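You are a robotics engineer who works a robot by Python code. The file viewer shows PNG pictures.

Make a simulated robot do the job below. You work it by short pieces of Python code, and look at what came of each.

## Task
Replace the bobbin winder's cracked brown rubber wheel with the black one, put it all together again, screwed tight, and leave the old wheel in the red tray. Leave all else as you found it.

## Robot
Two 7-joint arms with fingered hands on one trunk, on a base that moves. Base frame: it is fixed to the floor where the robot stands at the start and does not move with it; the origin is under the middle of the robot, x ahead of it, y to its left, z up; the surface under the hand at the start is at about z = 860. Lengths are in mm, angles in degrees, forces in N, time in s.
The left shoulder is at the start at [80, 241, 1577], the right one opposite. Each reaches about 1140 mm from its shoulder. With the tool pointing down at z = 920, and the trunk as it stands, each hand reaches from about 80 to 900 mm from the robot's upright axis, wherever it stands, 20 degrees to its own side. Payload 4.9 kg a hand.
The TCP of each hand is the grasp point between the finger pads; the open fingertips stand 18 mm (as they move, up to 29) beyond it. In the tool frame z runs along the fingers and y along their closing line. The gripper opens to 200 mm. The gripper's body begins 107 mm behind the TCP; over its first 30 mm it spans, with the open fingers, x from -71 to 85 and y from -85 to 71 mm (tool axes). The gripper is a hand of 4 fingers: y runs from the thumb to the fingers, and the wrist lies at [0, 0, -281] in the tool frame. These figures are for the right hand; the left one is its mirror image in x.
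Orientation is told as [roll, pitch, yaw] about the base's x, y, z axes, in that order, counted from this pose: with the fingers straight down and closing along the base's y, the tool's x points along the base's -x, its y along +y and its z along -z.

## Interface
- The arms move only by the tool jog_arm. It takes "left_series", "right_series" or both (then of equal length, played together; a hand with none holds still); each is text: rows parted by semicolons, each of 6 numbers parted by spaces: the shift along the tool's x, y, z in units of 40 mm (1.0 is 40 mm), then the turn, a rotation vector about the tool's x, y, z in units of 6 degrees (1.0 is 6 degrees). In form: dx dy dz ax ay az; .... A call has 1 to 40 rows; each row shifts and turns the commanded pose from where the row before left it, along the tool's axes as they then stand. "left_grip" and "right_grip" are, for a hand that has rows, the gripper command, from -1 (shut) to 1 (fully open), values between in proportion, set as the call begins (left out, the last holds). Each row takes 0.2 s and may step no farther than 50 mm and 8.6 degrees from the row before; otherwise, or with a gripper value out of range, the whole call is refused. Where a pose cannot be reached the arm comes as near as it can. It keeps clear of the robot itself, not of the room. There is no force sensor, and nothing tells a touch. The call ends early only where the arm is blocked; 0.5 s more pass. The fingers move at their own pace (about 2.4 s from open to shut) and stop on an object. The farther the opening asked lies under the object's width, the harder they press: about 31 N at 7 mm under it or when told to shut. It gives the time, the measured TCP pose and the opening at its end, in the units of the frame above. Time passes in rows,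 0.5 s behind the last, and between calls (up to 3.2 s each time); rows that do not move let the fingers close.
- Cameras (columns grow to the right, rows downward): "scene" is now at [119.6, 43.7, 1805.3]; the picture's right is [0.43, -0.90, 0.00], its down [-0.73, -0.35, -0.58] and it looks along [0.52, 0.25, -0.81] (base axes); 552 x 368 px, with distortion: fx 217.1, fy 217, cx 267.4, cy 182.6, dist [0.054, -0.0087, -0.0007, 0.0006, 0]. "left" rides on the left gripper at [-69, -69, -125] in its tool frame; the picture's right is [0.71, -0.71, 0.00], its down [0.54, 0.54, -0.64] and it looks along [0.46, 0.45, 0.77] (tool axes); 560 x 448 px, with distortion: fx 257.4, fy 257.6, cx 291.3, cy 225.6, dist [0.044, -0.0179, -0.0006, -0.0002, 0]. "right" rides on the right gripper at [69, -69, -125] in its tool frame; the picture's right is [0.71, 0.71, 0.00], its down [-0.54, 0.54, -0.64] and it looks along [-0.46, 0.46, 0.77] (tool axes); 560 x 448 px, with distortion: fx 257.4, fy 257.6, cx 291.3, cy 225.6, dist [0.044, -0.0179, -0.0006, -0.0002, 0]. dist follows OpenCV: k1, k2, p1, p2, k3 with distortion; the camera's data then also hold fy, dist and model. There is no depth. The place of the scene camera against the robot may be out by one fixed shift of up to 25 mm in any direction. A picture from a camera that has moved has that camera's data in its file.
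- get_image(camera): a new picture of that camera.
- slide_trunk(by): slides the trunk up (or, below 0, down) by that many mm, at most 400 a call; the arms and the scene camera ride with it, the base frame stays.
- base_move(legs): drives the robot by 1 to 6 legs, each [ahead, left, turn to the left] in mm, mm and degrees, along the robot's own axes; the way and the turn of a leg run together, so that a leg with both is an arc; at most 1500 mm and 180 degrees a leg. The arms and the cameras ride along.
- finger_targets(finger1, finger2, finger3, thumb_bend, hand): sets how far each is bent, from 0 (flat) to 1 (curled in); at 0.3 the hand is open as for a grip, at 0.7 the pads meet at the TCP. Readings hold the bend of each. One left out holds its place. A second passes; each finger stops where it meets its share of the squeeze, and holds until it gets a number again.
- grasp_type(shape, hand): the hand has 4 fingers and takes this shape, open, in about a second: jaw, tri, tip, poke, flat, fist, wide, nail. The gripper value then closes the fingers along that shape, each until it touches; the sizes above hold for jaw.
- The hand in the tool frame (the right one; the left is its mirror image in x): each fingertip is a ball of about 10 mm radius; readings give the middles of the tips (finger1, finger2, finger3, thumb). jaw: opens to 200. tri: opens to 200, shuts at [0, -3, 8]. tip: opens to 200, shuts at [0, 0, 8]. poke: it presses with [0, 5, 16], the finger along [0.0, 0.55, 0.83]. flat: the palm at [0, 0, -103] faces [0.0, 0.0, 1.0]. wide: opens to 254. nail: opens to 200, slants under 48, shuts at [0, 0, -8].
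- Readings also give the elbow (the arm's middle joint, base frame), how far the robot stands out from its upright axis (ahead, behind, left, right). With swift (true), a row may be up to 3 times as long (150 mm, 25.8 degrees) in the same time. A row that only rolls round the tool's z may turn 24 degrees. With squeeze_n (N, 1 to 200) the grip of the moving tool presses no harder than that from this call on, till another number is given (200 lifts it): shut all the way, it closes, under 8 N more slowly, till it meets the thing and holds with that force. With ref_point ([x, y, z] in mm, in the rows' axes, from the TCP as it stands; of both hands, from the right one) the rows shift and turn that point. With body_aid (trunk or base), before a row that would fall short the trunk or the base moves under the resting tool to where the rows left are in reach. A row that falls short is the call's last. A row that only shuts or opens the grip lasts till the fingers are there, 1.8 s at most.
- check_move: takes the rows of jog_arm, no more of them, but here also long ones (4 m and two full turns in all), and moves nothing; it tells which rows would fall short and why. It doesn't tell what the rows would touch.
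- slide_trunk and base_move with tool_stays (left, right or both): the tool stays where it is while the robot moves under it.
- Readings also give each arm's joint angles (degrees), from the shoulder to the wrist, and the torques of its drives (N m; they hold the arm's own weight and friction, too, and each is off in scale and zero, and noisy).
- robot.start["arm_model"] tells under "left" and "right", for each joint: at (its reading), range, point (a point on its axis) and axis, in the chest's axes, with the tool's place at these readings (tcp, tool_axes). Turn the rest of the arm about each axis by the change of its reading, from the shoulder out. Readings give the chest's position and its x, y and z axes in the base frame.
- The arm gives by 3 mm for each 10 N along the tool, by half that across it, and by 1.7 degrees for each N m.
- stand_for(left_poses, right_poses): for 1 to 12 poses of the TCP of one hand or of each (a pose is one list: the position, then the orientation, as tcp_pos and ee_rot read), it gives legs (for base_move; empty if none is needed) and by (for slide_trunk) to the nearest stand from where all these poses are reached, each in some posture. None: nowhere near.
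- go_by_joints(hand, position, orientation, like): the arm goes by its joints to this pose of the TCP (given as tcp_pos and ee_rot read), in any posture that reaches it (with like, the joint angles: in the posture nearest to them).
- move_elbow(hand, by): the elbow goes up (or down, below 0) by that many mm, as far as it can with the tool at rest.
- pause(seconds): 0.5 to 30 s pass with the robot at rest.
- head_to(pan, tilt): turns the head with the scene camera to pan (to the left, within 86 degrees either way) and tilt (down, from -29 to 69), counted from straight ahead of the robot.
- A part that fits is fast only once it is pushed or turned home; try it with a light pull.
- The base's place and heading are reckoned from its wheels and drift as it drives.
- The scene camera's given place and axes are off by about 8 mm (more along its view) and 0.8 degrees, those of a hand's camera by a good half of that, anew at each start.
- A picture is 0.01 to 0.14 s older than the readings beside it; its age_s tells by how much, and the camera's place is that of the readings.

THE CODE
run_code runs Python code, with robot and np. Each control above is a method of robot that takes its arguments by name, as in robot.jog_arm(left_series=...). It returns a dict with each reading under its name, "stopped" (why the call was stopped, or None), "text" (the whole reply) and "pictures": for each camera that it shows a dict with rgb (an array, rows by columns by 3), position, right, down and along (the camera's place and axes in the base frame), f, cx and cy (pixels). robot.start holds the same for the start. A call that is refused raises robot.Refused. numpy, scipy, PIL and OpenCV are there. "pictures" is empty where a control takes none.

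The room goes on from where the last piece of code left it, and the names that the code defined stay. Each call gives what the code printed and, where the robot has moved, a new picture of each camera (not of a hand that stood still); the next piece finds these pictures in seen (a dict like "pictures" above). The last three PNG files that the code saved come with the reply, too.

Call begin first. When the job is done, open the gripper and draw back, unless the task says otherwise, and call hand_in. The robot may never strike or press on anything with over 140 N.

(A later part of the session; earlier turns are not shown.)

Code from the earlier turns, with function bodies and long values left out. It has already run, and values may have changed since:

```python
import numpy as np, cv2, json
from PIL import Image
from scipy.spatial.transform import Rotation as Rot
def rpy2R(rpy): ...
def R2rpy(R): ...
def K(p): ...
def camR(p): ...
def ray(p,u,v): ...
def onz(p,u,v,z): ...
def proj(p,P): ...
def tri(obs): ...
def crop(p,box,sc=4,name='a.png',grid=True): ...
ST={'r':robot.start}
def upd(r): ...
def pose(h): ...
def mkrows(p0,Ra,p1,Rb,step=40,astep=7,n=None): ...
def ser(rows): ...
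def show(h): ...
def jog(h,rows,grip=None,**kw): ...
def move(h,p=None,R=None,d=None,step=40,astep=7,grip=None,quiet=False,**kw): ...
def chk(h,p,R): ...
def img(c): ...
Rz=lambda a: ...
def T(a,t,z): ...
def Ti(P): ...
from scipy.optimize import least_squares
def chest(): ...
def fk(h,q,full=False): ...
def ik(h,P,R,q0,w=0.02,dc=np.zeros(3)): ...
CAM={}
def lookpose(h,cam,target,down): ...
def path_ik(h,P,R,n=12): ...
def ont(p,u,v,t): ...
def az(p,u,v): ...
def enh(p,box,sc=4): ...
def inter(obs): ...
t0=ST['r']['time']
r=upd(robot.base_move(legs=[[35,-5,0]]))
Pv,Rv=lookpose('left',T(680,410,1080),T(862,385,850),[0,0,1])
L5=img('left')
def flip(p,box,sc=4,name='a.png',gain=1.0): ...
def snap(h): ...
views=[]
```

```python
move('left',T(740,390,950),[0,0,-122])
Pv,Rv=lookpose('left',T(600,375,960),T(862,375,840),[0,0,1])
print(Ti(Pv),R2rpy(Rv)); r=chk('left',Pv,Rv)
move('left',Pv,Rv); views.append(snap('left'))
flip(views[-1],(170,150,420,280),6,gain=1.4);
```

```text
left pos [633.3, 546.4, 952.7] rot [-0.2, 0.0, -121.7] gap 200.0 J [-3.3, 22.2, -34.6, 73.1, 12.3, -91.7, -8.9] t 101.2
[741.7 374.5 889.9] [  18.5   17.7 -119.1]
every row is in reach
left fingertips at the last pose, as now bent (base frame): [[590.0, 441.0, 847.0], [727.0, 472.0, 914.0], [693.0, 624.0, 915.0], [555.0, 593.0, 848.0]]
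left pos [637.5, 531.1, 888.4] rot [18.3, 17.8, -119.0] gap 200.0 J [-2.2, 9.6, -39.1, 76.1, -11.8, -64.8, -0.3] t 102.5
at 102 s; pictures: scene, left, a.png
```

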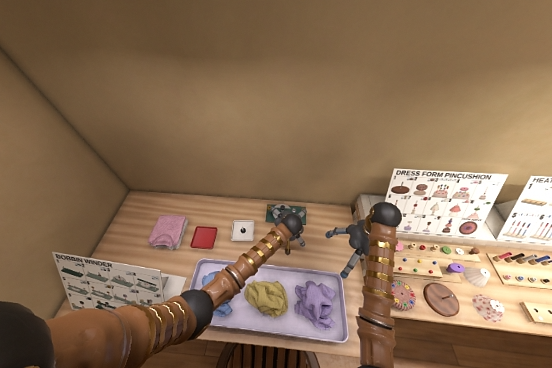

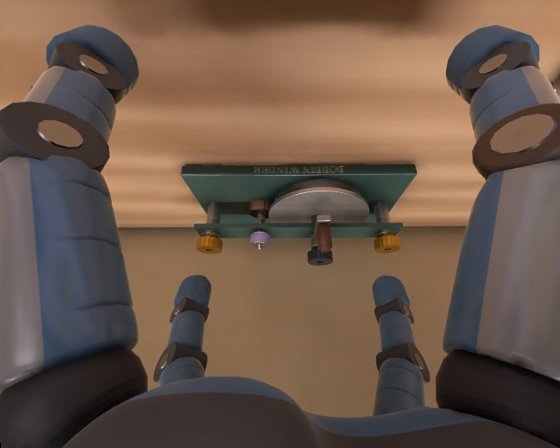

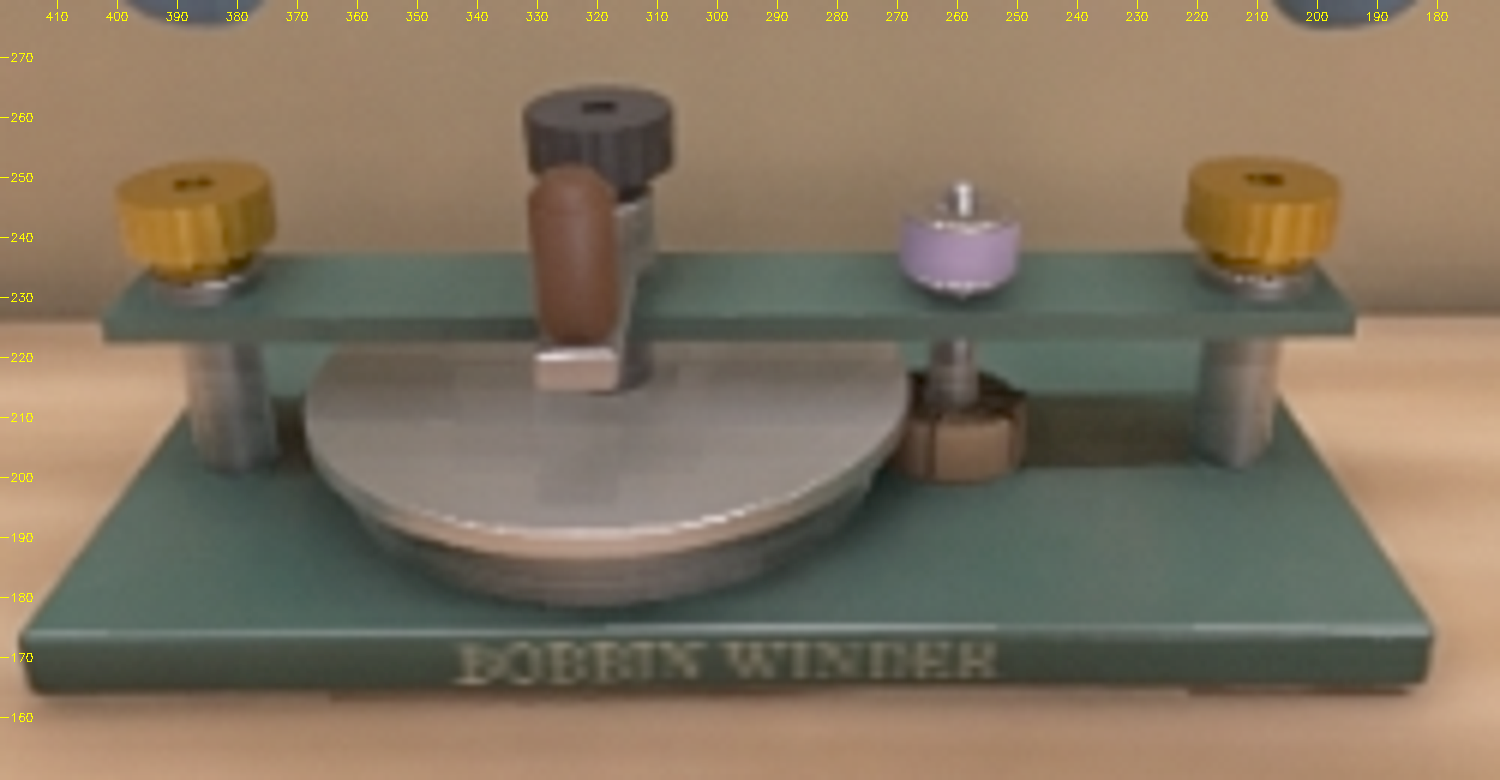

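```python
L5=dict(L5)
guess={'nR':T(860,287,848),'nL':T(862,485,848),'kn':T(861,408,864),'sp':T(860,343,848)}
ob={'nR':[(0,186.5,222),(1,189.5,164),(2,217,117),(3,235,273),(4,328,290),(5,209,249.5)],
    'nL':[(0,379,222),(1,340.5,266),(2,255,278),(3,371,178),(4,359,142),(5,387,249)],
    'kn':[(0,306,232),(1,293,245),(2,243,243),(3,310,232),(4,345,224),(5,320,262)]}
def blob(p,u,v,r=5,dark=True,it=3):
    g=p['rgb'].astype(float).sum(2)
    for _ in range(it):
        yy,xx=np.mgrid[int(v)-r-1:int(v)+r+2,int(u)-r-1:int(u)+r+2];w=g[yy,xx];m=((xx-u)**2+(yy-v)**2)<=r*r
        if not dark:w=-w
        hi=np.percentile(w[m],75);lo=w[m].min();ww=np.clip((hi-w)/(hi-lo)-.25,0,.45)*m
        u,v=(ww*xx).sum()/ww.sum(),(ww*yy).sum()/ww.sum()
    return u,v
tiles=[]
for n in ob:
    row=[]
    for k,(i,u,v) in enumerate(ob[n]):
        u,v=blob(views[i],u,v);ob[n][k]=(i,u,v)
        x0,y0=int(u)-20,int(v)-20;t=cv2.resize(views[i]['rgb'][y0:y0+40,x0:x0+40],None,fx=6,fy=6,interpolation=cv2.INTER_CUBIC)
        t=(255*(t/255.)**.7).astype(np.uint8)
        cv2.drawMarker(t,(int((u-x0+.5)*6),int((v-y0+.5)*6)),(0,255,0),0,10,1);row.append(t)
    tiles.append(np.hstack(row))
    X,e=tri([(views[i],u,v) for i,u,v in ob[n]]);print(n,Ti(X),e)
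Image.fromarray(np.vstack(tiles)).save('a.png')
```

```text
nR [850.6 288.5 869.7] [array([-0.3, -0. ]), array([-0.6,  2.1]), array([-0.6,  0.4]), array([-0.5, -0.1]), array([-0.8, -1.1]), array([-0.8, -0.2])]
nL [849.7 471.9 869.8] [array([-1. , -0.2]), array([-0.4,  1.9]), array([-0.5,  0.7]), array([-0.5, -0.5]), array([-2.2, -2.1]), array([-1.4, -0.4])]
kn [850.2 402.1 882.9] [array([-0.7, -0.5]), array([-0.5,  1.7]), array([-0.9,  0.2]), array([-0.4, -0.5]), array([-1.8, -2.3]), array([-1.1,  1. ])]
at 102 s; pictures: a.png
```

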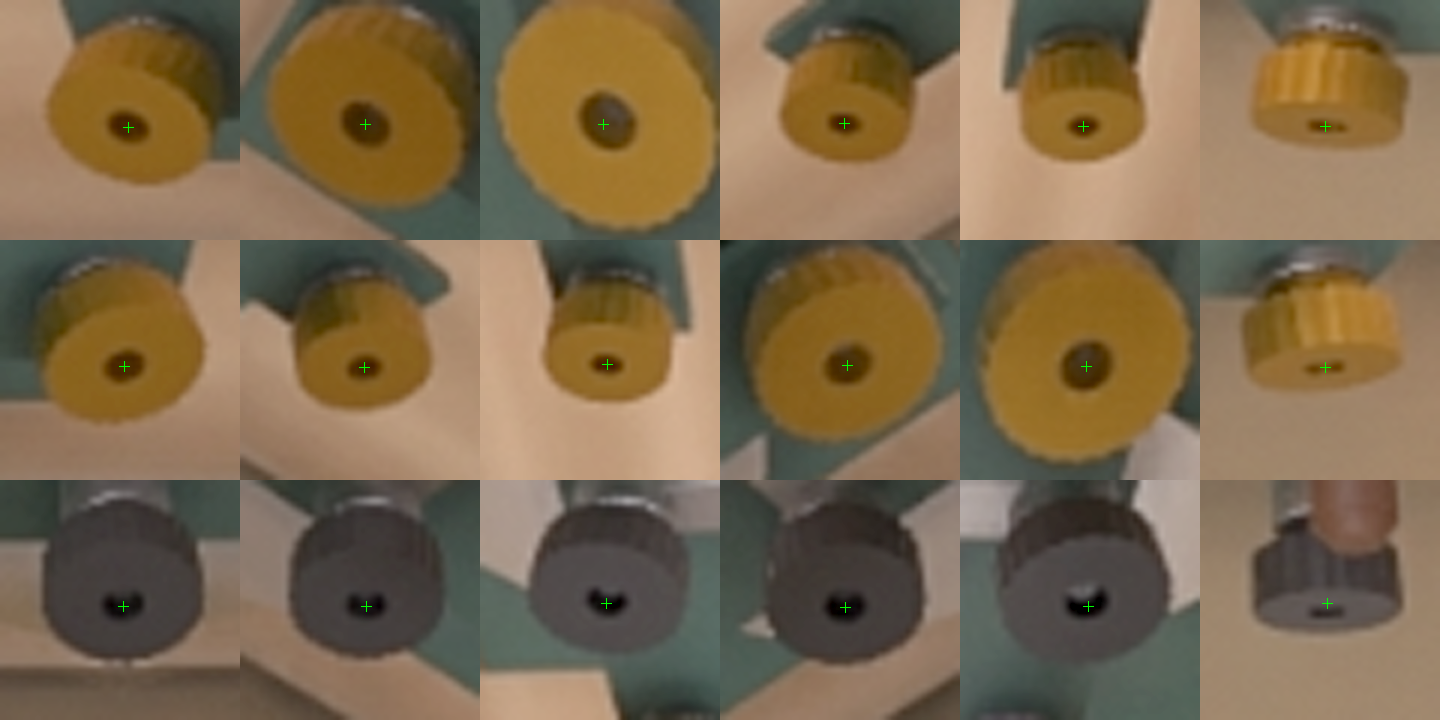

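```python
move('left',T(770,390,945),[0,0,-122])
def nuts_px(p):
    out=[]
    for X in (T(850.6,288.5,869.7),T(849.7,471.9,869.8)):
        u,v=proj(p,X)[0];out+=list(blob(p,u,v,r=5,it=5))
    return np.array(out)
np.set_printoptions(precision=2)
for k,row in enumerate([[0,0,0],[0,0,0],[0,0,0],[.25,0,0],[-.25,0,0],[0,.25,0],[0,-.25,0],[0,0,-.25],[0,0,.25],[-.25,0,0],[.25,0,0],[0,0,0]]):
    r=jog('left',[row+[0,0,0]]);p=r['pictures'].get('left') or img('left')
    p2=img('left')
    print(row,r['left_tcp_pos'],r['left_ee_rot'],nuts_px(p),nuts_px(p2),r['time'],r['chest position'])
```

```text
left pos [663.3, 554.5, 943.7] rot [0.1, -0.1, -122.5] gap 200.0 J [-3.3, 26.7, -36.5, 65.9, 15.4, -87.6, -9.7] t 103.6
[0, 0, 0] [662.9, 554.5, 943.5] [0.1, -0.1, -122.5] [194.67 234.14 372.18 232.71] [194.68 234.16 372.19 232.7 ] 104.2 [27.6, 433.5, 1665.5]
[0, 0, 0] [662.6, 554.5, 943.7] [0.1, -0.1, -122.5] [194.71 234.03 372.29 232.58] [194.68 234.02 372.3  232.56] 104.5 [27.3, 433.5, 1665.5]
[0, 0, 0] [662.6, 554.5, 943.5] [0.1, -0.1, -122.5] [194.59 234.24 372.04 232.76] [194.6  234.25 372.07 232.76] 104.8 [27.3, 433.5, 1665.5]
[0.25, 0, 0] [669.0, 563.8, 944.9] [0.1, -0.2, -122.5] [185.44 228.85 366.   227.38] [185.45 228.84 366.   227.38] 105.4 [27.6, 433.9, 1665.5]
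[-0.25, 0, 0] [663.6, 553.2, 944.3] [0.1, -0.1, -122.5] [194.64 233.87 371.79 232.37] [194.64 233.87 371.8  232.36] 106.2 [27.3, 433.6, 1665.5]
[0, 0.25, 0] [671.3, 548.6, 944.5] [0.0, -0.1, -122.5] [199.67 229.31 380.19 227.68] [199.68 229.29 380.19 227.66] 106.9 [28.0, 433.2, 1665.5]
[0, -0.25, 0] [663.5, 553.7, 942.9] [0.1, -0.1, -122.5] [195.42 233.64 372.43 232.31] [195.41 233.64 372.44 232.3 ] 107.7 [27.4, 433.5, 1665.5]
[0, 0, -0.25] [662.7, 553.2, 954.0] [0.1, -0.1, -122.5] [198.35 227.35 370.02 225.81] [198.35 227.35 370.01 225.8 ] 108.4 [27.1, 433.5, 1665.5]
[0, 0, 0.25] [663.5, 553.6, 944.9] [0.0, -0.1, -122.5] [195.3  233.68 371.86 232.11] [195.3  233.68 371.85 232.13] 108.9 [27.5, 433.5, 1665.5]
[-0.25, 0, 0] [658.1, 544.6, 945.2] [0.0, 0.0, -122.5] [202.78 238.98 376.82 237.42] [202.79 238.98 376.78 237.42] 109.4 [26.7, 433.8, 1666.7]
[0.25, 0, 0] [663.5, 554.1, 944.6] [0.1, -0.2, -122.5] [194.66 233.44 371.88 232.19] [194.66 233.42 371.88 232.2 ] 110.1 [27.9, 433.9, 1666.4]
[0, 0, 0] [663.4, 554.2, 944.8] [0.1, -0.1, -122.5] [194.67 233.26 371.7  231.87] [194.68 233.25 371.71 231.87] 110.4 [27.6, 433.5, 1666.4]
at 110 s; pictures: scene, left
```

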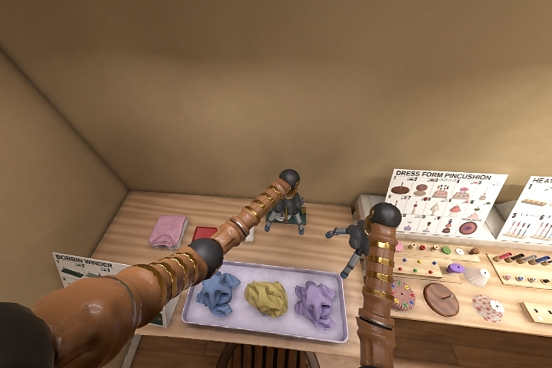

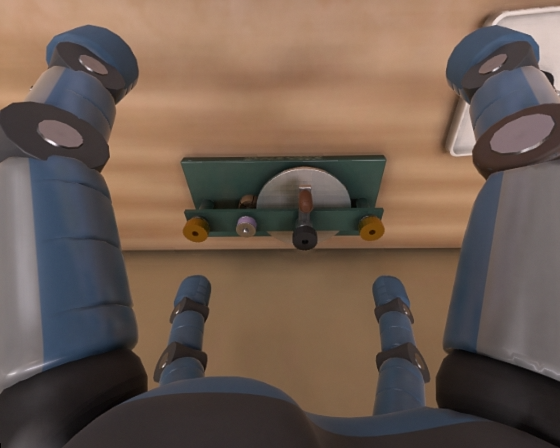

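```python
CMD={'left':(np.array([663.2,554.0,944.2]),rpy2R([0.08,-0.11,-122.5])),'right':pose('right')}
def sync(h): CMD[h]=pose(h)
def rows_apply(h,rows):
    P,R=CMD[h];P=P.copy()
    for r in rows:
        P=P+R@np.array(r[:3])*40;R=R@Rot.from_rotvec(np.array(r[3:])*6,degrees=True).as_matrix()
    CMD[h]=(P,R)
def jog(h,rows,grip=None,**kw):
    for i in range(0,len(rows),40):
        a={h+'_series':ser(rows[i:i+40])}
        if grip is not None: a[h+'_grip']=grip
        r=upd(robot.jog_arm(**a,**kw)); rows_apply(h,rows[i:i+40])
        if r.get('stopped'): print(r['text'][:400]); sync(h); break
    return r
def show(h):
    r=ST['r'];P,R=pose(h)
    print(h,'T',np.round(Ti(P),1),'rot',r[h+'_ee_rot'],'err',np.round(Ti(P-CMD[h][0]),1),'gap',r[h+'_finger_gap'],'J',np.round(r[h+'_joint angles']).astype(int),'t',r['time'])
def move(h,p=None,R=None,d=None,step=40,astep=7,grip=None,quiet=False,n=None,**kw):
    p0,Ra=CMD[h]
    p1=p0.copy() if p is None else np.array(p,float)
    if d is not None: p1=p1+T(*d)
    Rb=Ra if R is None else (rpy2R(R) if np.ndim(R)==1 else R)
    r=jog(h,mkrows(p0,Ra,p1,Rb,step,astep,n),grip,**kw)
    if not quiet: show(h)
    return r
views.append(snap('left'))
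u=nuts_px(views[-1]);ob['nR'].append((6,u[0],u[1]));ob['nL'].append((6,u[2],u[3]))
# corner picks
cg={'cFR':T(797,268,822),'cFL':T(797,490,822),'cBR':T(900,268,822),'cBL':T(900,490,822)}
tiles=[]
for n,X in cg.items():
    row=[]
    for i,v in enumerate(views):
        u,w=proj(v,X)[0];x0,y0=int(u)-17,int(w)-17
        t=cv2.resize(v['rgb'][y0:y0+34,x0:x0+34],None,fx=6,fy=6,interpolation=cv2.INTER_CUBIC);t=(255*(t/255.)**.7).astype(np.uint8)
        cv2.drawMarker(t,(int((u-x0+.5)*6),int((w-y0+.5)*6)),(0,255,0),0,10,1);cv2.putText(t,'%d,%d'%(x0,y0),(2,12),0,.45,(255,0,0),1);row.append(t)
    tiles.append(np.hstack(row))
Image.fromarray(np.vstack(tiles)).save('a.png')
MOUNT={'left':np.zeros(6),'right':np.zeros(6)}
def camof(v,m=None,dp=np.zeros(6)):
    h=v['h'];m=MOUNT[h] if m is None else m
    R=Rot.from_rotvec(dp[3:],degrees=True).as_matrix()@v['R'];P=v['P']+dp[:3]
    U,_,Vt=np.linalg.svd(CAM[h][1]);C=R@(U@Vt)@Rot.from_rotvec(m[3:],degrees=True).as_matrix()
    q=dict(v);q['position']=P+R@(CAM[h][0]+m[:3]);q['right'],q['down'],q['along']=C.T;return q
def BA(views,ob,h,sig=.3):
    names=list(ob);X0=[tri([(views[i],u,v) for i,u,v in ob[n]])[0] for n in names];nv=len(views)
    def f(x):
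        m=x[:6];dp=x[6:6+6*nv].reshape(nv,6);X=x[6+6*nv:].reshape(-1,3);cs=[camof(v,m,dp[i]) for i,v in enumerate(views)]
        r=[m[:3]/4,m[3:]/.5,(dp[:,:3]/.5).ravel(),(dp[:,3:]/.1).ravel()]
        for k,n in enumerate(names):
            for i,u,v in ob[n]: r.append((proj(cs[i],X[k])[0]-[u,v])/sig)
        return np.concatenate(r)
    s=least_squares(f,np.r_[np.zeros(6+6*nv),np.ravel(X0)],loss='soft_l1',f_scale=2)
    cov=np.linalg.inv(s.jac.T@s.jac);sd=np.sqrt(np.diag(cov))
    print('mount',s.x[:6],'sd',sd[:6],'cost',s.cost)
    X=s.x[6+6*nv:].reshape(-1,3)
    for k,n in enumerate(names):print(n,Ti(X[k]),sd[6+6*nv+3*k:9+6*nv+3*k])
    print(s.x[6:6+6*nv].reshape(nv,6))
    return s.x[:6],dict(zip(names,X))
ob['kn']=[o for o in ob['kn'] if o[0] in(0,1,2,3)]
m,XX=BA(views,ob,'left')
```

```text
mount [-0.62  1.34  1.82 -0.3   0.09 -0.2 ] sd [1.46 1.48 2.6  0.17 0.28 0.28] cost 5.179878536300378
nR [851.11 289.58 869.88] [0.82 1.02 1.77]
nL [849.43 471.51 869.53] [0.59 0.95 1.78]
kn [850.01 402.28 883.12] [0.46 0.45 1.77]
[[ 0.04 -0.05 -0.08  0.01  0.   -0.01]
 [-0.16 -0.28  0.1  -0.02 -0.    0.03]
 [-0.22  0.55  0.2   0.04  0.01 -0.04]
 [ 0.29 -0.23  0.05 -0.   -0.01  0.01]
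 [ 0.12  0.29  0.04 -0.01 -0.01  0.04]
 [ 0.18 -0.03 -0.56  0.01  0.04 -0.02]
 [-0.26 -0.19  0.18 -0.02  0.   -0.01]]
at 110 s; pictures: a.png
```

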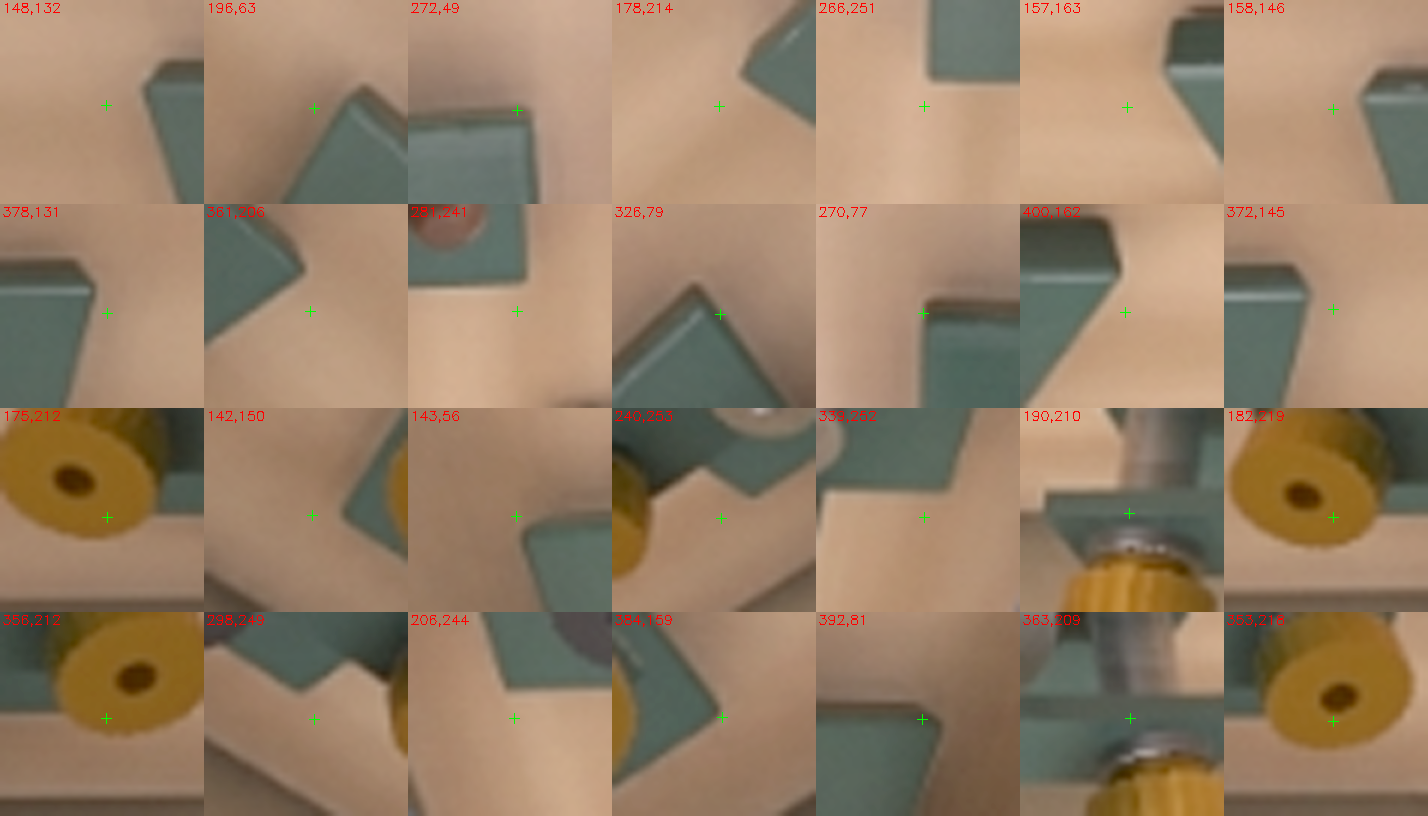

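```python
picks={'cFR':{0:(144,88),1:(146,95),2:(124,121),3:(129,76),4:(114,81),5:(145,70),6:(137,95)},
'cFL':{0:(96,86),1:(101,67),2:(118,79),3:(88,98),4:(108,113),5:(102,70),6:(86,90)},
'cBR':{1:(138,107),2:(114,126),3:(141,90),4:(133,83)},
'cBL':{1:(97,80),2:(99,78),3:(110,103),4:(127,109)}}
for n in picks:
    ob[n]=[]
    for i,(a,b) in picks[n].items():
        u,w=proj(views[i],cg[n])[0];x0,y0=int(u)-17,int(w)-17;ob[n].append((i,x0+a/6-.5,y0+b/6-.5))
m,XX=BA(views,ob,'left')
MOUNT['left']=m
v=camof(views[5])
def ona(p,u,v,a):
    o,d=ray(p,u,v);o=Ti(o);d=Ti(d);return o+d*(a-o[0])/d[0]
def F(x,y): return 170+(1500-x)/6-.5,150+(780-y)/6-.5
for n,(x,y),a in [('spindle tip',(963,182),850),('bobbin L',(900,235),850),('bobbin R',(1021,235),850),('bobbin top',(961,208),850),('bob front top',(961,228),840),('bob front bot',(961,295),840),('nutR L',(1186,180),851),('nutR R',(1341,180),851),('nutR front bot',(1265,262),838),('washer front bot',(1255,300),842),('washer front top',(1255,285),842),('bridge fr top R',(1355,312),837),('bridge fr bot R',(1355,335),837),('bridge fr top L',(103,320),836),('fly L',(306,410),850),('fly R',(910,400),850),('wheel R',(1027,410),850),('wheel front bot',(960,485),839),('wheel front top',(960,425),839),('base bot',(1420,685),799),('knob L',(524,110),850),('knob R',(674,110),850),('post L',(1198,400),851),('post R',(1277,400),851),('shaft L',(931,370),850),('shaft R',(976,370),850),('handle top',(572,165),812),('crank bot',(575,390),806),('crank top',(575,352),806),('hub R top',(655,200),850)]:
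    print(n,np.round(ona(v,*F(x,y),a),1))
```

```text
mount [-0.56  1.21  0.81 -0.26  0.05 -0.32] sd [1.33 1.28 2.4  0.12 0.22 0.25] cost 15.691730847511204
nR [851.23 289.49 870.76] [0.81 0.99 1.45]
nL [849.36 471.59 870.09] [0.57 0.91 1.47]
kn [850.04 402.34 883.81] [0.45 0.43 1.48]
cFR [797.93 271.78 816.44] [0.76 1.24 1.51]
cFL [795.62 487.74 815.93] [0.76 0.98 1.53]
cBR [904.76 273.36 816.66] [1.28 1.13 1.57]
cBL [902.67 489.06 816.26] [0.93 1.23 1.58]
[[-0.07 -0.04 -0.01  0.    0.03 -0.01]
 [-0.13 -0.27  0.14  0.03  0.02  0.06]
 [-0.12  0.76 -0.16  0.04 -0.03  0.03]
 [ 0.6  -0.17 -0.13 -0.04 -0.03 -0.06]
 [ 0.16  0.25  0.15 -0.01 -0.04  0.  ]
 [ 0.13 -0.13 -0.35  0.    0.04 -0.02]
 [-0.53 -0.26  0.37 -0.04  0.03  0.01]]
spindle tip [850.  341.  871.2]
bobbin L [850.  351.3 861.5]
bobbin R [850.  330.4 861.5]
bobbin top [850.  341.  866.5]
bob front top [840.  342.1 866.6]
bob front bot [840.  341.5 854.5]
nutR L [851.  302.9 871.3]
nutR R [851.  276.8 871.3]
nutR front bot [838.  291.9 861.5]
washer front bot [842.  291.3 852.9]
washer front top [842.  291.7 855.7]
bridge fr top R [837.  276.2 853. ]
bridge fr bot R [837.  275.6 848.8]
bridge fr top L [836.  485.2 851.1]
fly L [850.  458.4 826.9]
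fly R [850.  348.3 829.4]
wheel R [850.  327.  827.5]
wheel front bot [839.  339.9 818.1]
wheel front top [839.  340.5 830.2]
base bot [799.  271.8 806.1]
knob L [850.  415.1 883.6]
knob R [850.  390.  883.7]
post L [851.  296.  829.2]
post R [851.  281.8 829.3]
shaft L [850.  344.8 835.5]
shaft R [850.  336.7 835.5]
handle top [812.  402.2 886.7]
crank bot [806.  402.8 853.5]
crank top [806.  402.5 859.8]
hub R top [850.  393.6 867.7]
at 110 s; pictures: none, as the robot has not moved
```

```python
MOUNT['left']=m
print([Ti(onz(camof(views[0]),u,243.5,806)) for u in (150,300,430)])
move('left',T(660,520,1000),[0,0,-77])
Pv,Rv=lookpose('right',T(660,150,1100),T(660,520,1040),[0,0,1])
print(Ti(Pv),R2rpy(Rv)); path_ik('right',Pv,Rv); r=chk('right',Pv,Rv)
```

```text
[array([941.24, 196.62, 806.  ]), array([940.12, 400.93, 806.  ]), array([938.61, 577.04, 806.  ])]
left T [ 658.9  519.9 1000.1] rot [0.0, 0.2, -76.9] err [-1.1 -0.1  0.1] gap 200.0 J [   8    4  -27  101    2 -104   19] t 112.8
[ 661.86  304.6  1069.59] [ 31.22 -27.55  50.14]
[  21.63   -6.94  -10.91  115.56    9.08 -105.06  -86.4 ] 0.1 elbow [ 190.07  187.76 1216.44]
[  21.26   -5.99  -10.63  114.3    20.49 -103.89 -101.23] 0.1 elbow [ 196.91  184.87 1216.27]
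[  20.58   -3.09  -11.05  109.97   31.78 -104.   -115.81] 0.1 elbow [ 218.23  177.28 1216.53]
[  19.19    1.69  -12.43  102.8    42.36 -104.84 -130.12] 0.1 elbow [ 253.65  166.7  1219.45]
every row is in reach
right fingertips at the last pose, as now bent (base frame): [[513.0, 377.0, 1013.0], [487.0, 490.0, 1114.0], [637.0, 525.0, 1115.0], [664.0, 411.0, 1013.0]]
at 113 s; pictures: scene, left
```

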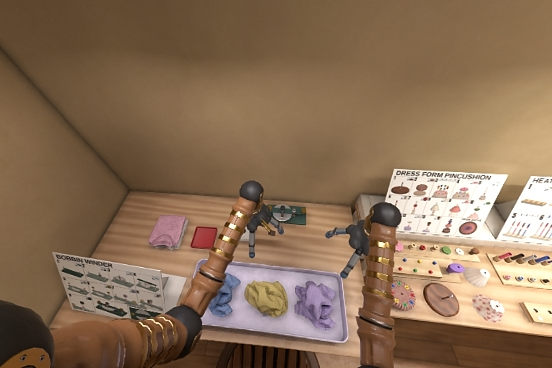

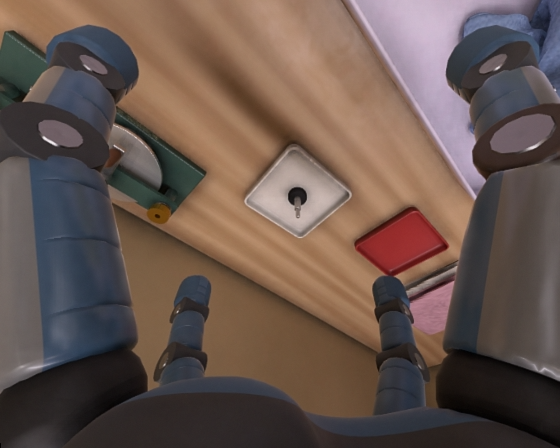

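```python
def grip(h,g,n=1,**kw):
    r=jog(h,[[0]*6]*n,grip=g,**kw); return r
def gv(gap): return gap/100-1
LW=snap('left')
move('left',T(660,540,1000),grip=gv(26)); grip('left',gv(26),4); show('left'); print(ST['r']['left_fingertips'],ST['r']['left_bend'])
move('right',Pv,Rv)
pics=[snap('right')];lp=[snap('left')]
for shp in ('tip','nail'):
    upd(robot.grasp_type(shape=shp,hand='left')); grip('left',gv(26)); grip('left',gv(26),4);print(shp,ST['r']['left_finger_gap'],ST['r']['left_fingertips'],ST['r']['left_bend'])
    pics.append(snap('right'));lp.append(snap('left'))
Image.fromarray(np.hstack([cv2.resize(p['rgb'][150:380,170:420][::-1,::-1],None,fx=2,fy=2,interpolation=cv2.INTER_CUBIC) for p in pics])).save('a.png')
Image.fromarray(np.hstack([p['rgb'] for p in lp])).save('b.png')
```

```text
left T [ 658.   539.1 1000.2] rot [0.0, 0.1, -76.9] err [-2.  -0.9  0.2] gap 171.3 J [  10    3  -26  101    1 -104   16] t 113.5
left T [ 658.3  538.9 1000.2] rot [0.0, 0.2, -76.9] err [-1.7 -1.1  0.2] gap 77.2 J [  10    3  -26  101    1 -104   16] t 114.8
[[-44.4, -0.3, 8.9], [-0.3, 44.2, 8.5], [44.1, -0.1, 8.9], [-0.3, -55.2, 8.9]] [0.56, 0.56, 0.56, 0.52]
right T [ 660.7  306.  1071.1] rot [31.7, -27.6, 50.0] err [-1.2  1.4  1.5] gap 200.0 J [  18    1  -11  103   43 -105 -130] t 117.7
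tip 26.2 [[-144.6, -0.2, -12.2], [-0.2, 21.7, 8.1], [145.4, 0.5, -14.3], [0.3, -22.9, 8.5]] [0.0, 0.65, 0.0, 0.65]
nail 26.9 [[-144.4, -0.3, -11.6], [-0.8, 23.5, -7.7], [146.0, 0.4, -14.0], [0.2, -22.9, -7.9]] [0.0, 0.71, 0.0, 0.59]
at 129 s; pictures: scene, right, left, a.png, b.png
```

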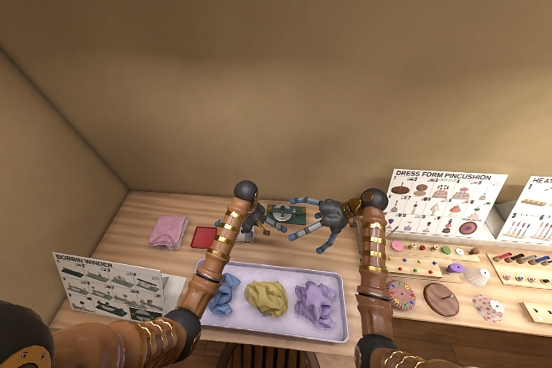

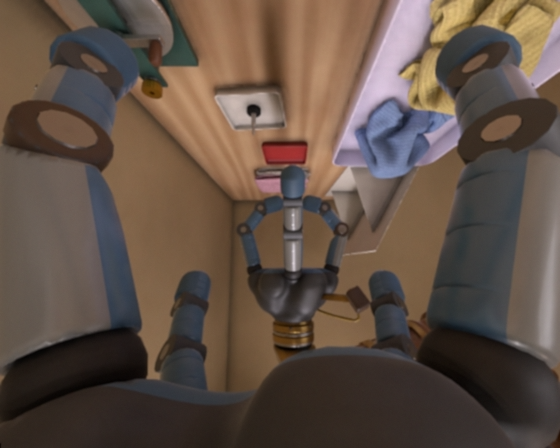

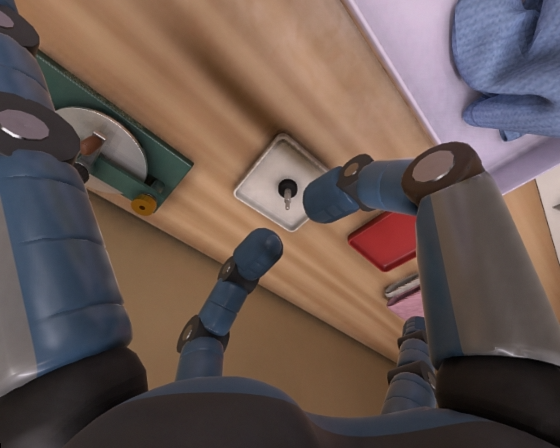

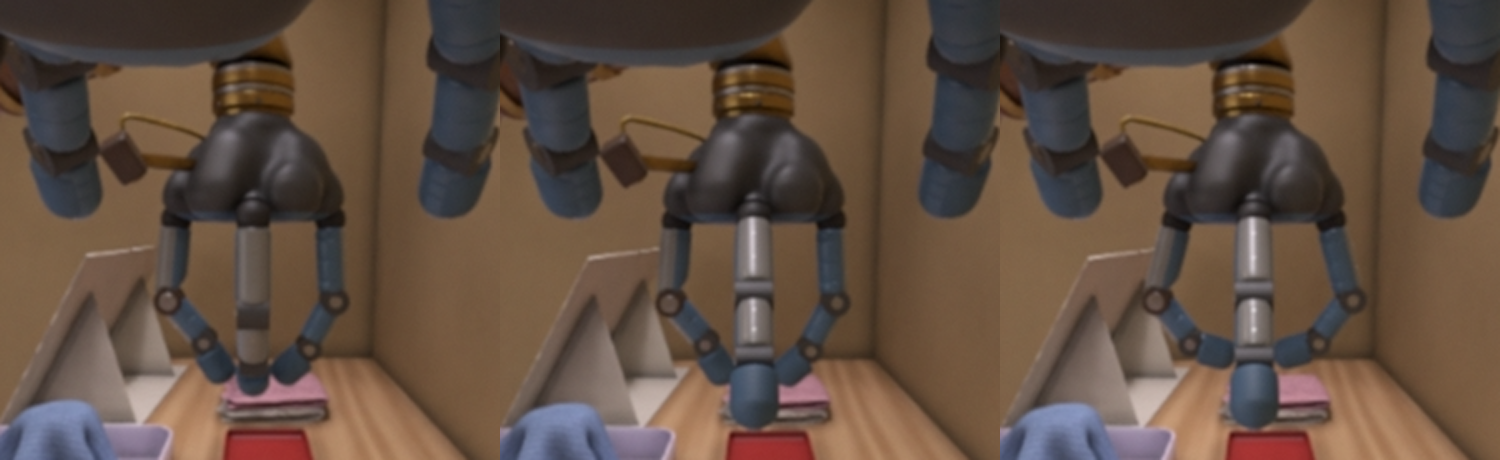

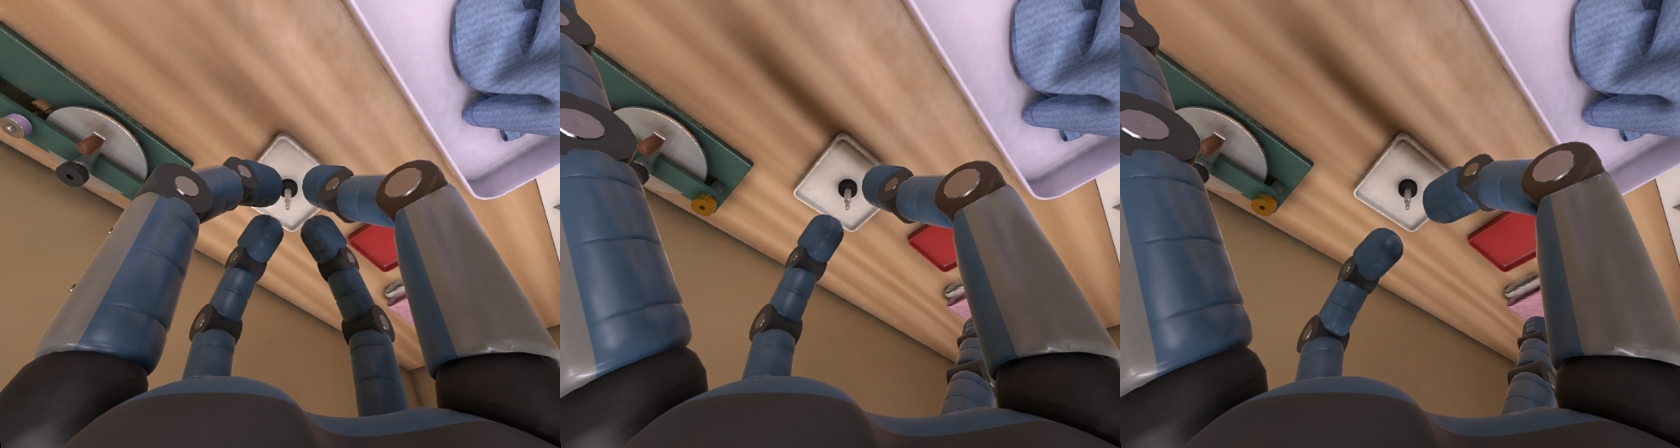

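```python
upd(robot.grasp_type(shape='tip',hand='left')); grip('left',gv(40)); grip('left',gv(40),4);print(ST['r']['left_finger_gap'],ST['r']['left_fingertips'],ST['r']['left_bend'])
pics=[];lp=[]
for b in (0.5,0.8,1.0):
    upd(robot.finger_targets(finger1=b,finger3=b,hand='left')); upd(robot.pause(seconds=1.5));print(b,ST['r']['left_finger_gap'],ST['r']['left_fingertips'],ST['r']['left_bend'])
    pics.append(snap('right'));lp.append(snap('left'))
Image.fromarray(np.hstack([cv2.resize(p['rgb'][150:380,170:420][::-1,::-1],None,fx=2,fy=2,interpolation=cv2.INTER_CUBIC) for p in pics])).save('a.png')
Image.fromarray(np.hstack([p['rgb'] for p in lp])).save('b.png')
```

```text
39.3 [[-145.3, -0.2, -13.4], [-0.1, 29.7, 8.0], [146.3, 0.7, -14.7], [0.3, -29.7, 7.3]] [0.0, 0.62, 0.0, 0.62]
0.5 54.2 [[-61.9, -0.5, 8.3], [-0.1, 29.7, 8.0], [64.6, -0.3, 10.0], [0.3, -29.7, 7.3]] [0.49, 0.62, 0.48, 0.62]
0.8 16.1 [[-7.8, -0.2, 1.0], [-0.1, 29.7, 8.0], [5.4, -0.7, 1.0], [0.0, -29.3, 7.5]] [0.72, 0.62, 0.73, 0.62]
1.0 16.1 [[-8.0, -0.6, 1.9], [-0.1, 29.7, 8.0], [5.4, -0.7, 1.0], [0.0, -29.3, 7.5]] [0.72, 0.62, 0.73, 0.62]
at 141 s; pictures: scene, left, a.png, b.png
```

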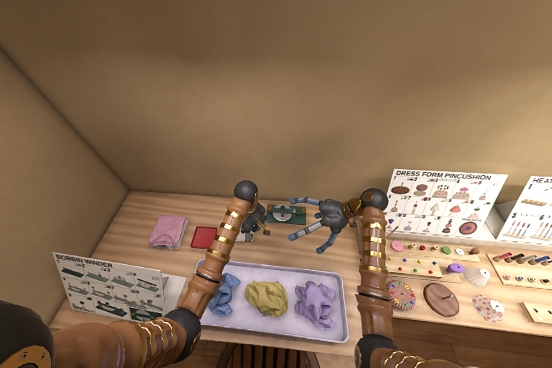

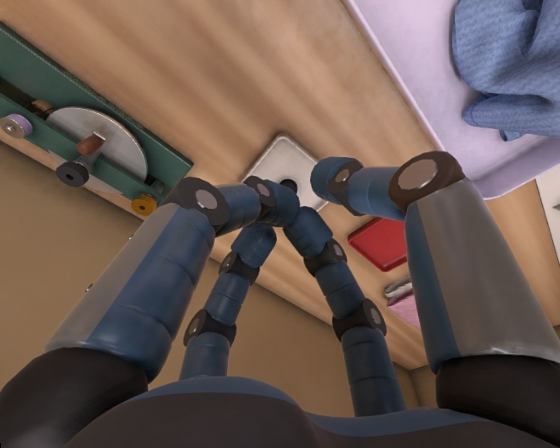

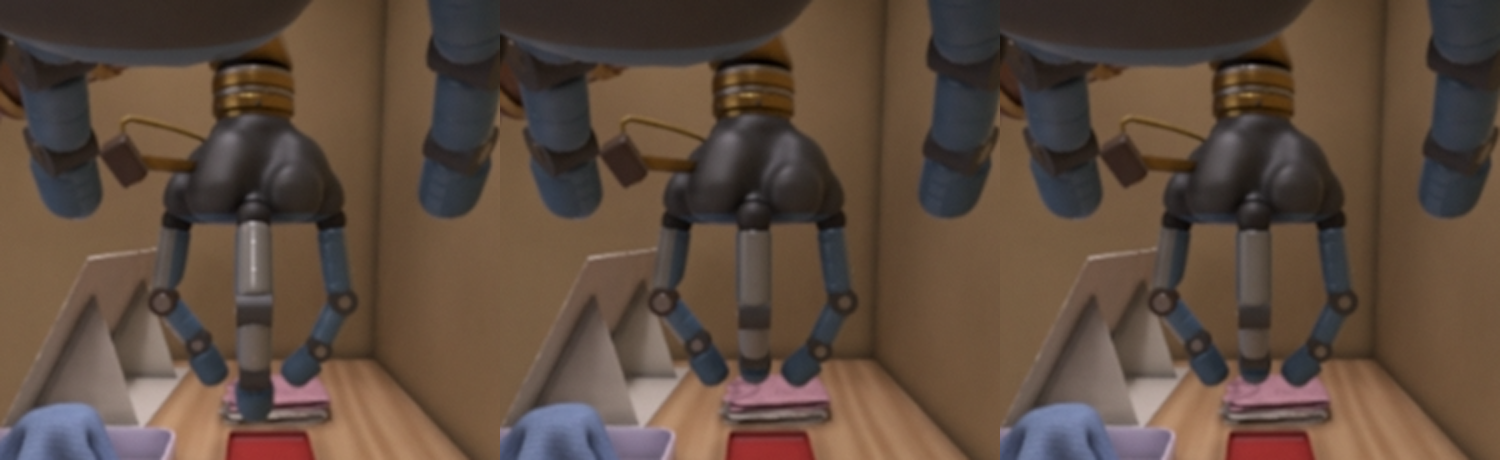

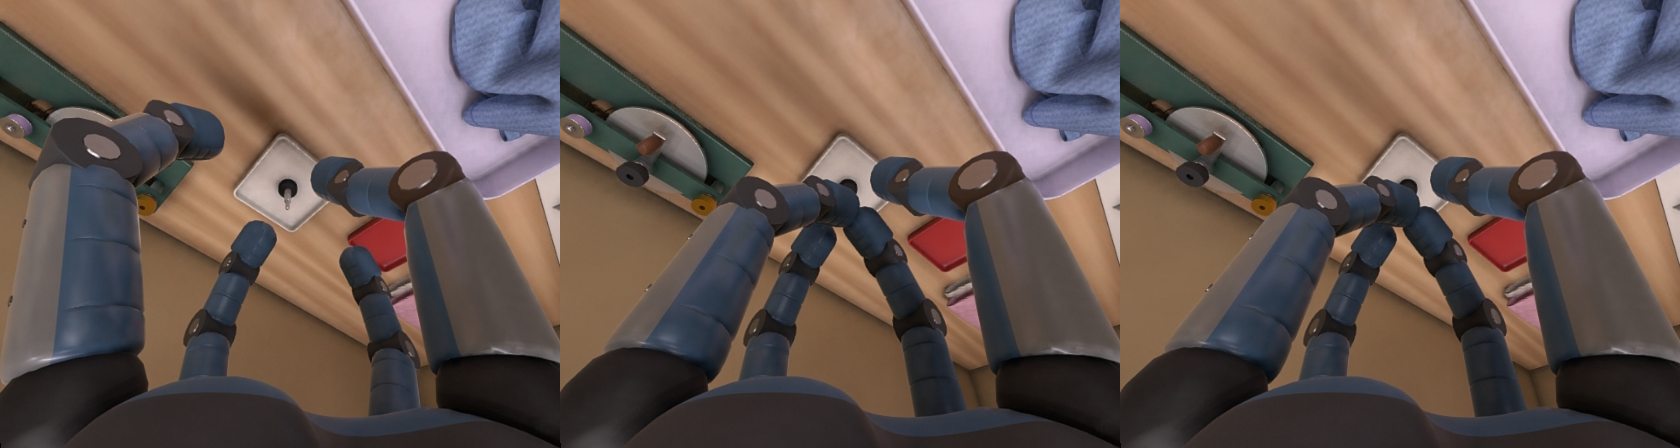

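```python
move('right',T(620,110,1020),[0,0,-16])
upd(robot.grasp_type(shape='tip',hand='left')); grip('left',gv(45)); grip('left',gv(45),3)
move('left',T(680,380,930),[0,0,-77])
move('left',T(680,380,835))
for z in (830,828,826,825,824,823,822):
    r=move('left',T(680,380,z),quiet=True)
    print(z,r['left_tcp_pos'][2],r['left_fingertips'][1],r['left_fingertips'][3],r['left_joint torques'],r['chest position'][2])
    if r['left_tcp_pos'][2]-z>2: break
```

```text
right T [ 619.4  110.6 1020.6] rot [0.2, 0.2, -16.1] err [-0.6  0.6  0.6] gap 200.0 J [  19   -4   -9  111    0 -108  -71] t 144.3
left T [679.2 377.5 930.3] rot [0.0, 0.2, -76.9] err [-0.8 -2.5  0.3] gap 45.7 J [ -6  15 -32  79   8 -91  37] t 149.5
left T [678.8 379.2 835.2] rot [-0.1, 0.3, -76.9] err [-1.2 -0.8  0.2] gap 45.7 J [ -9  18 -32  62   9 -77  37] t 150.5
830 829.9 [0.3, 32.2, 8.4] [0.0, -31.8, 8.2] [-0.19, 21.15, 1.21, 12.75, -0.07, 0.0, 0.33] 1667.2
828 827.9 [0.3, 32.2, 8.4] [0.0, -31.8, 8.2] [-0.72, 22.21, 0.86, 12.36, -0.16, -0.08, 0.41] 1667.2
826 825.8 [0.3, 32.2, 8.4] [0.0, -31.8, 8.2] [-0.2, 22.26, 1.08, 13.01, -0.11, -0.17, 0.33] 1667.2
825 826.0 [0.3, 32.2, 8.4] [0.0, -31.8, 8.2] [-0.91, 22.36, 0.93, 12.0, -0.04, 0.05, 0.42] 1667.2
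824 824.1 [0.3, 32.2, 8.4] [0.0, -31.8, 8.2] [-0.42, 21.97, 1.18, 12.14, -0.03, -0.18, 0.36] 1667.2
823 823.3 [0.3, 32.2, 8.4] [0.0, -31.8, 8.2] [-0.67, 22.72, 1.59, 12.1, -0.08, 0.03, 0.35] 1667.2
822 822.8 [0.3, 32.2, 8.4] [0.0, -31.8, 8.2] [-0.67, 22.44, 1.28, 12.6, -0.02, 0.07, 0.45] 1667.2
at 154 s; pictures: scene, right, left
```

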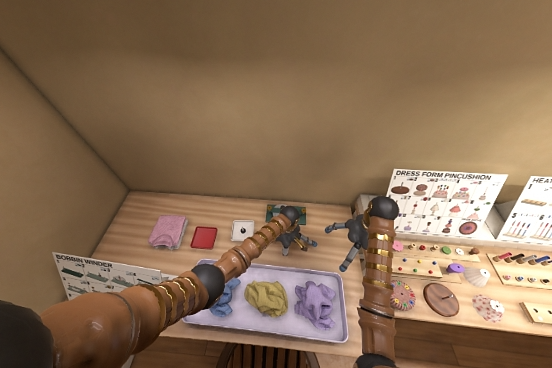

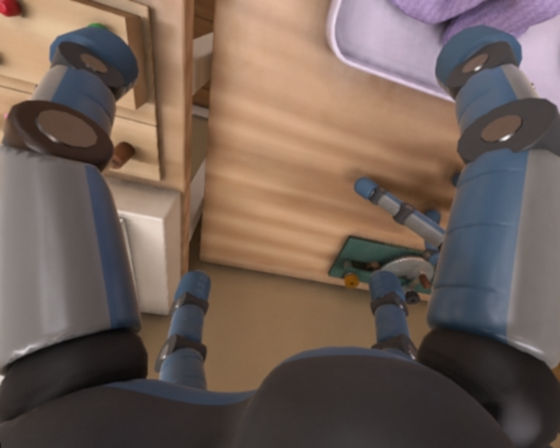

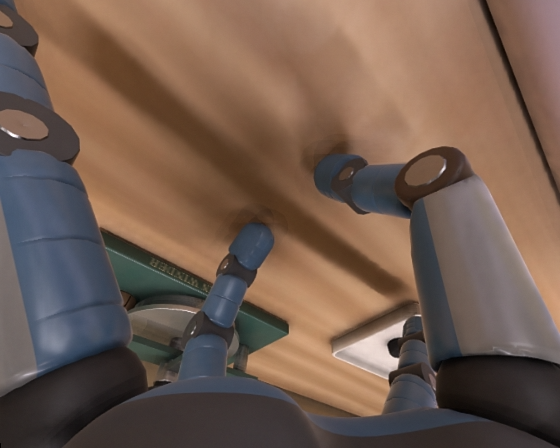

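```python
for z in (821,820,819,818,817,816,815):
    r=move('left',T(680,380,z),quiet=True)
    print(z,r['left_tcp_pos'][2],r['left_fingertips'][1],r['left_fingertips'][3],r['left_joint torques'],r['chest position'][2])
    if r['left_tcp_pos'][2]-z>1.8 or r['left_fingertips'][1][2]<7: break
move('left',T(680,380,850))
```

```text
821 821.8 [0.3, 32.2, 8.4] [0.0, -31.8, 8.2] [0.08, 22.69, 1.03, 12.86, -0.11, 0.03, 0.44] 1667.2
820 820.2 [0.3, 32.2, 8.4] [0.0, -31.8, 8.2] [-0.26, 22.95, 1.02, 13.03, -0.03, 0.02, 0.45] 1667.2
819 819.7 [0.3, 32.2, 8.4] [0.0, -31.8, 8.2] [-0.21, 21.82, 1.59, 12.77, 0.08, -0.05, 0.43] 1667.2
818 819.3 [0.3, 32.2, 8.4] [0.0, -31.8, 8.2] [-0.88, 20.26, 0.89, 11.29, 0.01, 0.66, 0.39] 1667.3
817 819.5 [0.3, 32.2, 8.4] [0.0, -31.8, 8.2] [-0.42, 19.77, 0.58, 11.43, 0.03, 0.26, 0.41] 1666.7
left T [679.  378.4 850.1] rot [0.1, 0.1, -76.9] err [-1.  -1.6  0.1] gap 43.3 J [ -7  17 -34  65   9 -79  38] t 156.9
at 157 s; pictures: scene, left
```

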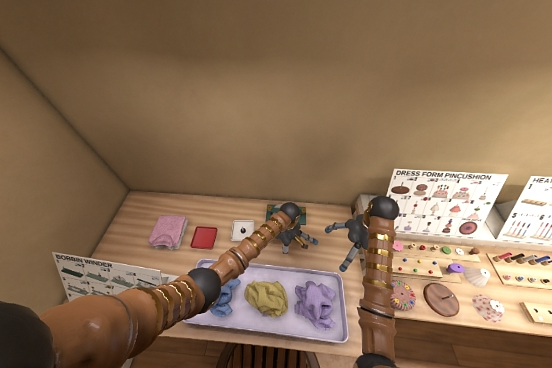

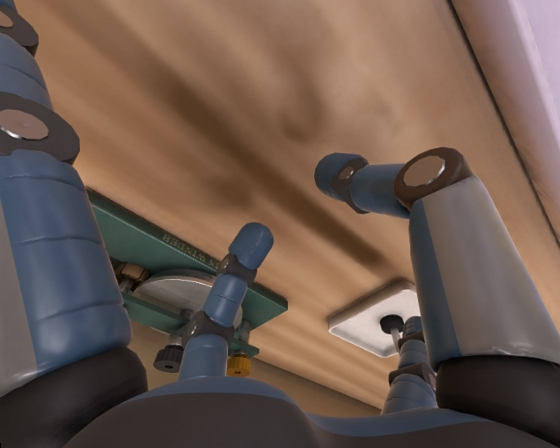

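```python
def circ3(c,r,n=48,axis=(0,0,1)):
    ax=np.array(axis,float);ax/=np.linalg.norm(ax);e1=np.cross(ax,[1,.1,.2]);e1/=np.linalg.norm(e1);e2=np.cross(ax,e1)
    a=np.linspace(0,2*np.pi,n);return np.array(c)+r*(np.outer(np.cos(a),e1)+np.outer(np.sin(a),e2))
def overlay(v,curves,box,sc=6,name='a.png',gain=1.4,fl=False,m=None):
    c=camof(v,m) if 'P' in v else v
    box=tuple(int(x) for x in box)
    im=np.array(Image.fromarray(v['rgb']).crop(box).resize(((box[2]-box[0])*sc,(box[3]-box[1])*sc),Image.BICUBIC))
    im=np.ascontiguousarray((255*(im/255.)**(1/gain)).astype(np.uint8))
    for k,C in enumerate(curves):
        col=[(0,255,0),(255,0,0),(0,255,255),(255,0,255),(255,255,0)][k%5]
        uv=(proj(c,C)-box[:2]+.5)*sc
        if len(uv)==1: cv2.drawMarker(im,tuple(int(x) for x in uv[0]),col,0,12,1)
        else:
            for q in uv: cv2.circle(im,(int(round(q[0])),int(round(q[1]))),1,col,-1)
    st=10 if sc>=5 else 20;H,W=im.shape[:2]
    if fl: im=np.ascontiguousarray(im[::-1,::-1])
    for u in range((box[0]//st+1)*st,box[2],st):
        x=int((u-box[0]+.5)*sc);x=W-x if fl else x; cv2.line(im,(x,0),(x,8),(255,255,0),1); cv2.putText(im,str(u),(x-12,20),0,.38,(255,255,0),1)
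    for w in range((box[1]//st+1)*st,box[3],st):
        y=int((w-box[1]+.5)*sc);y=H-y if fl else y; cv2.line(im,(0,y),(8,y),(255,255,0),1); cv2.putText(im,str(w),(10,y+4),0,.38,(255,255,0),1)
    if name: Image.fromarray(im).save(name)
    return im
def tipballs(v,tips):
    c=camof(v);out=[]
    for t in tips:
        X=v['P']+v['R']@np.array(t);out.append(circ3(X,10,axis=X-c['position']))
    return out
v=snap('left');tp=ST['r']['left_fingertips']
overlay(v,tipballs(v,[tp[1],tp[3]]),(210,135,390,295),6)
v0=views[0]
overlay(v0,tipballs(v0,[[-110.4,-0.3,7.9],[0.6,110.4,8.0],[109.9,0.8,7.7],[0.3,-109.8,7.5]]),(30,10,550,340),3,'b.png');
```

```text
at 157 s; pictures: a.png, b.png
```

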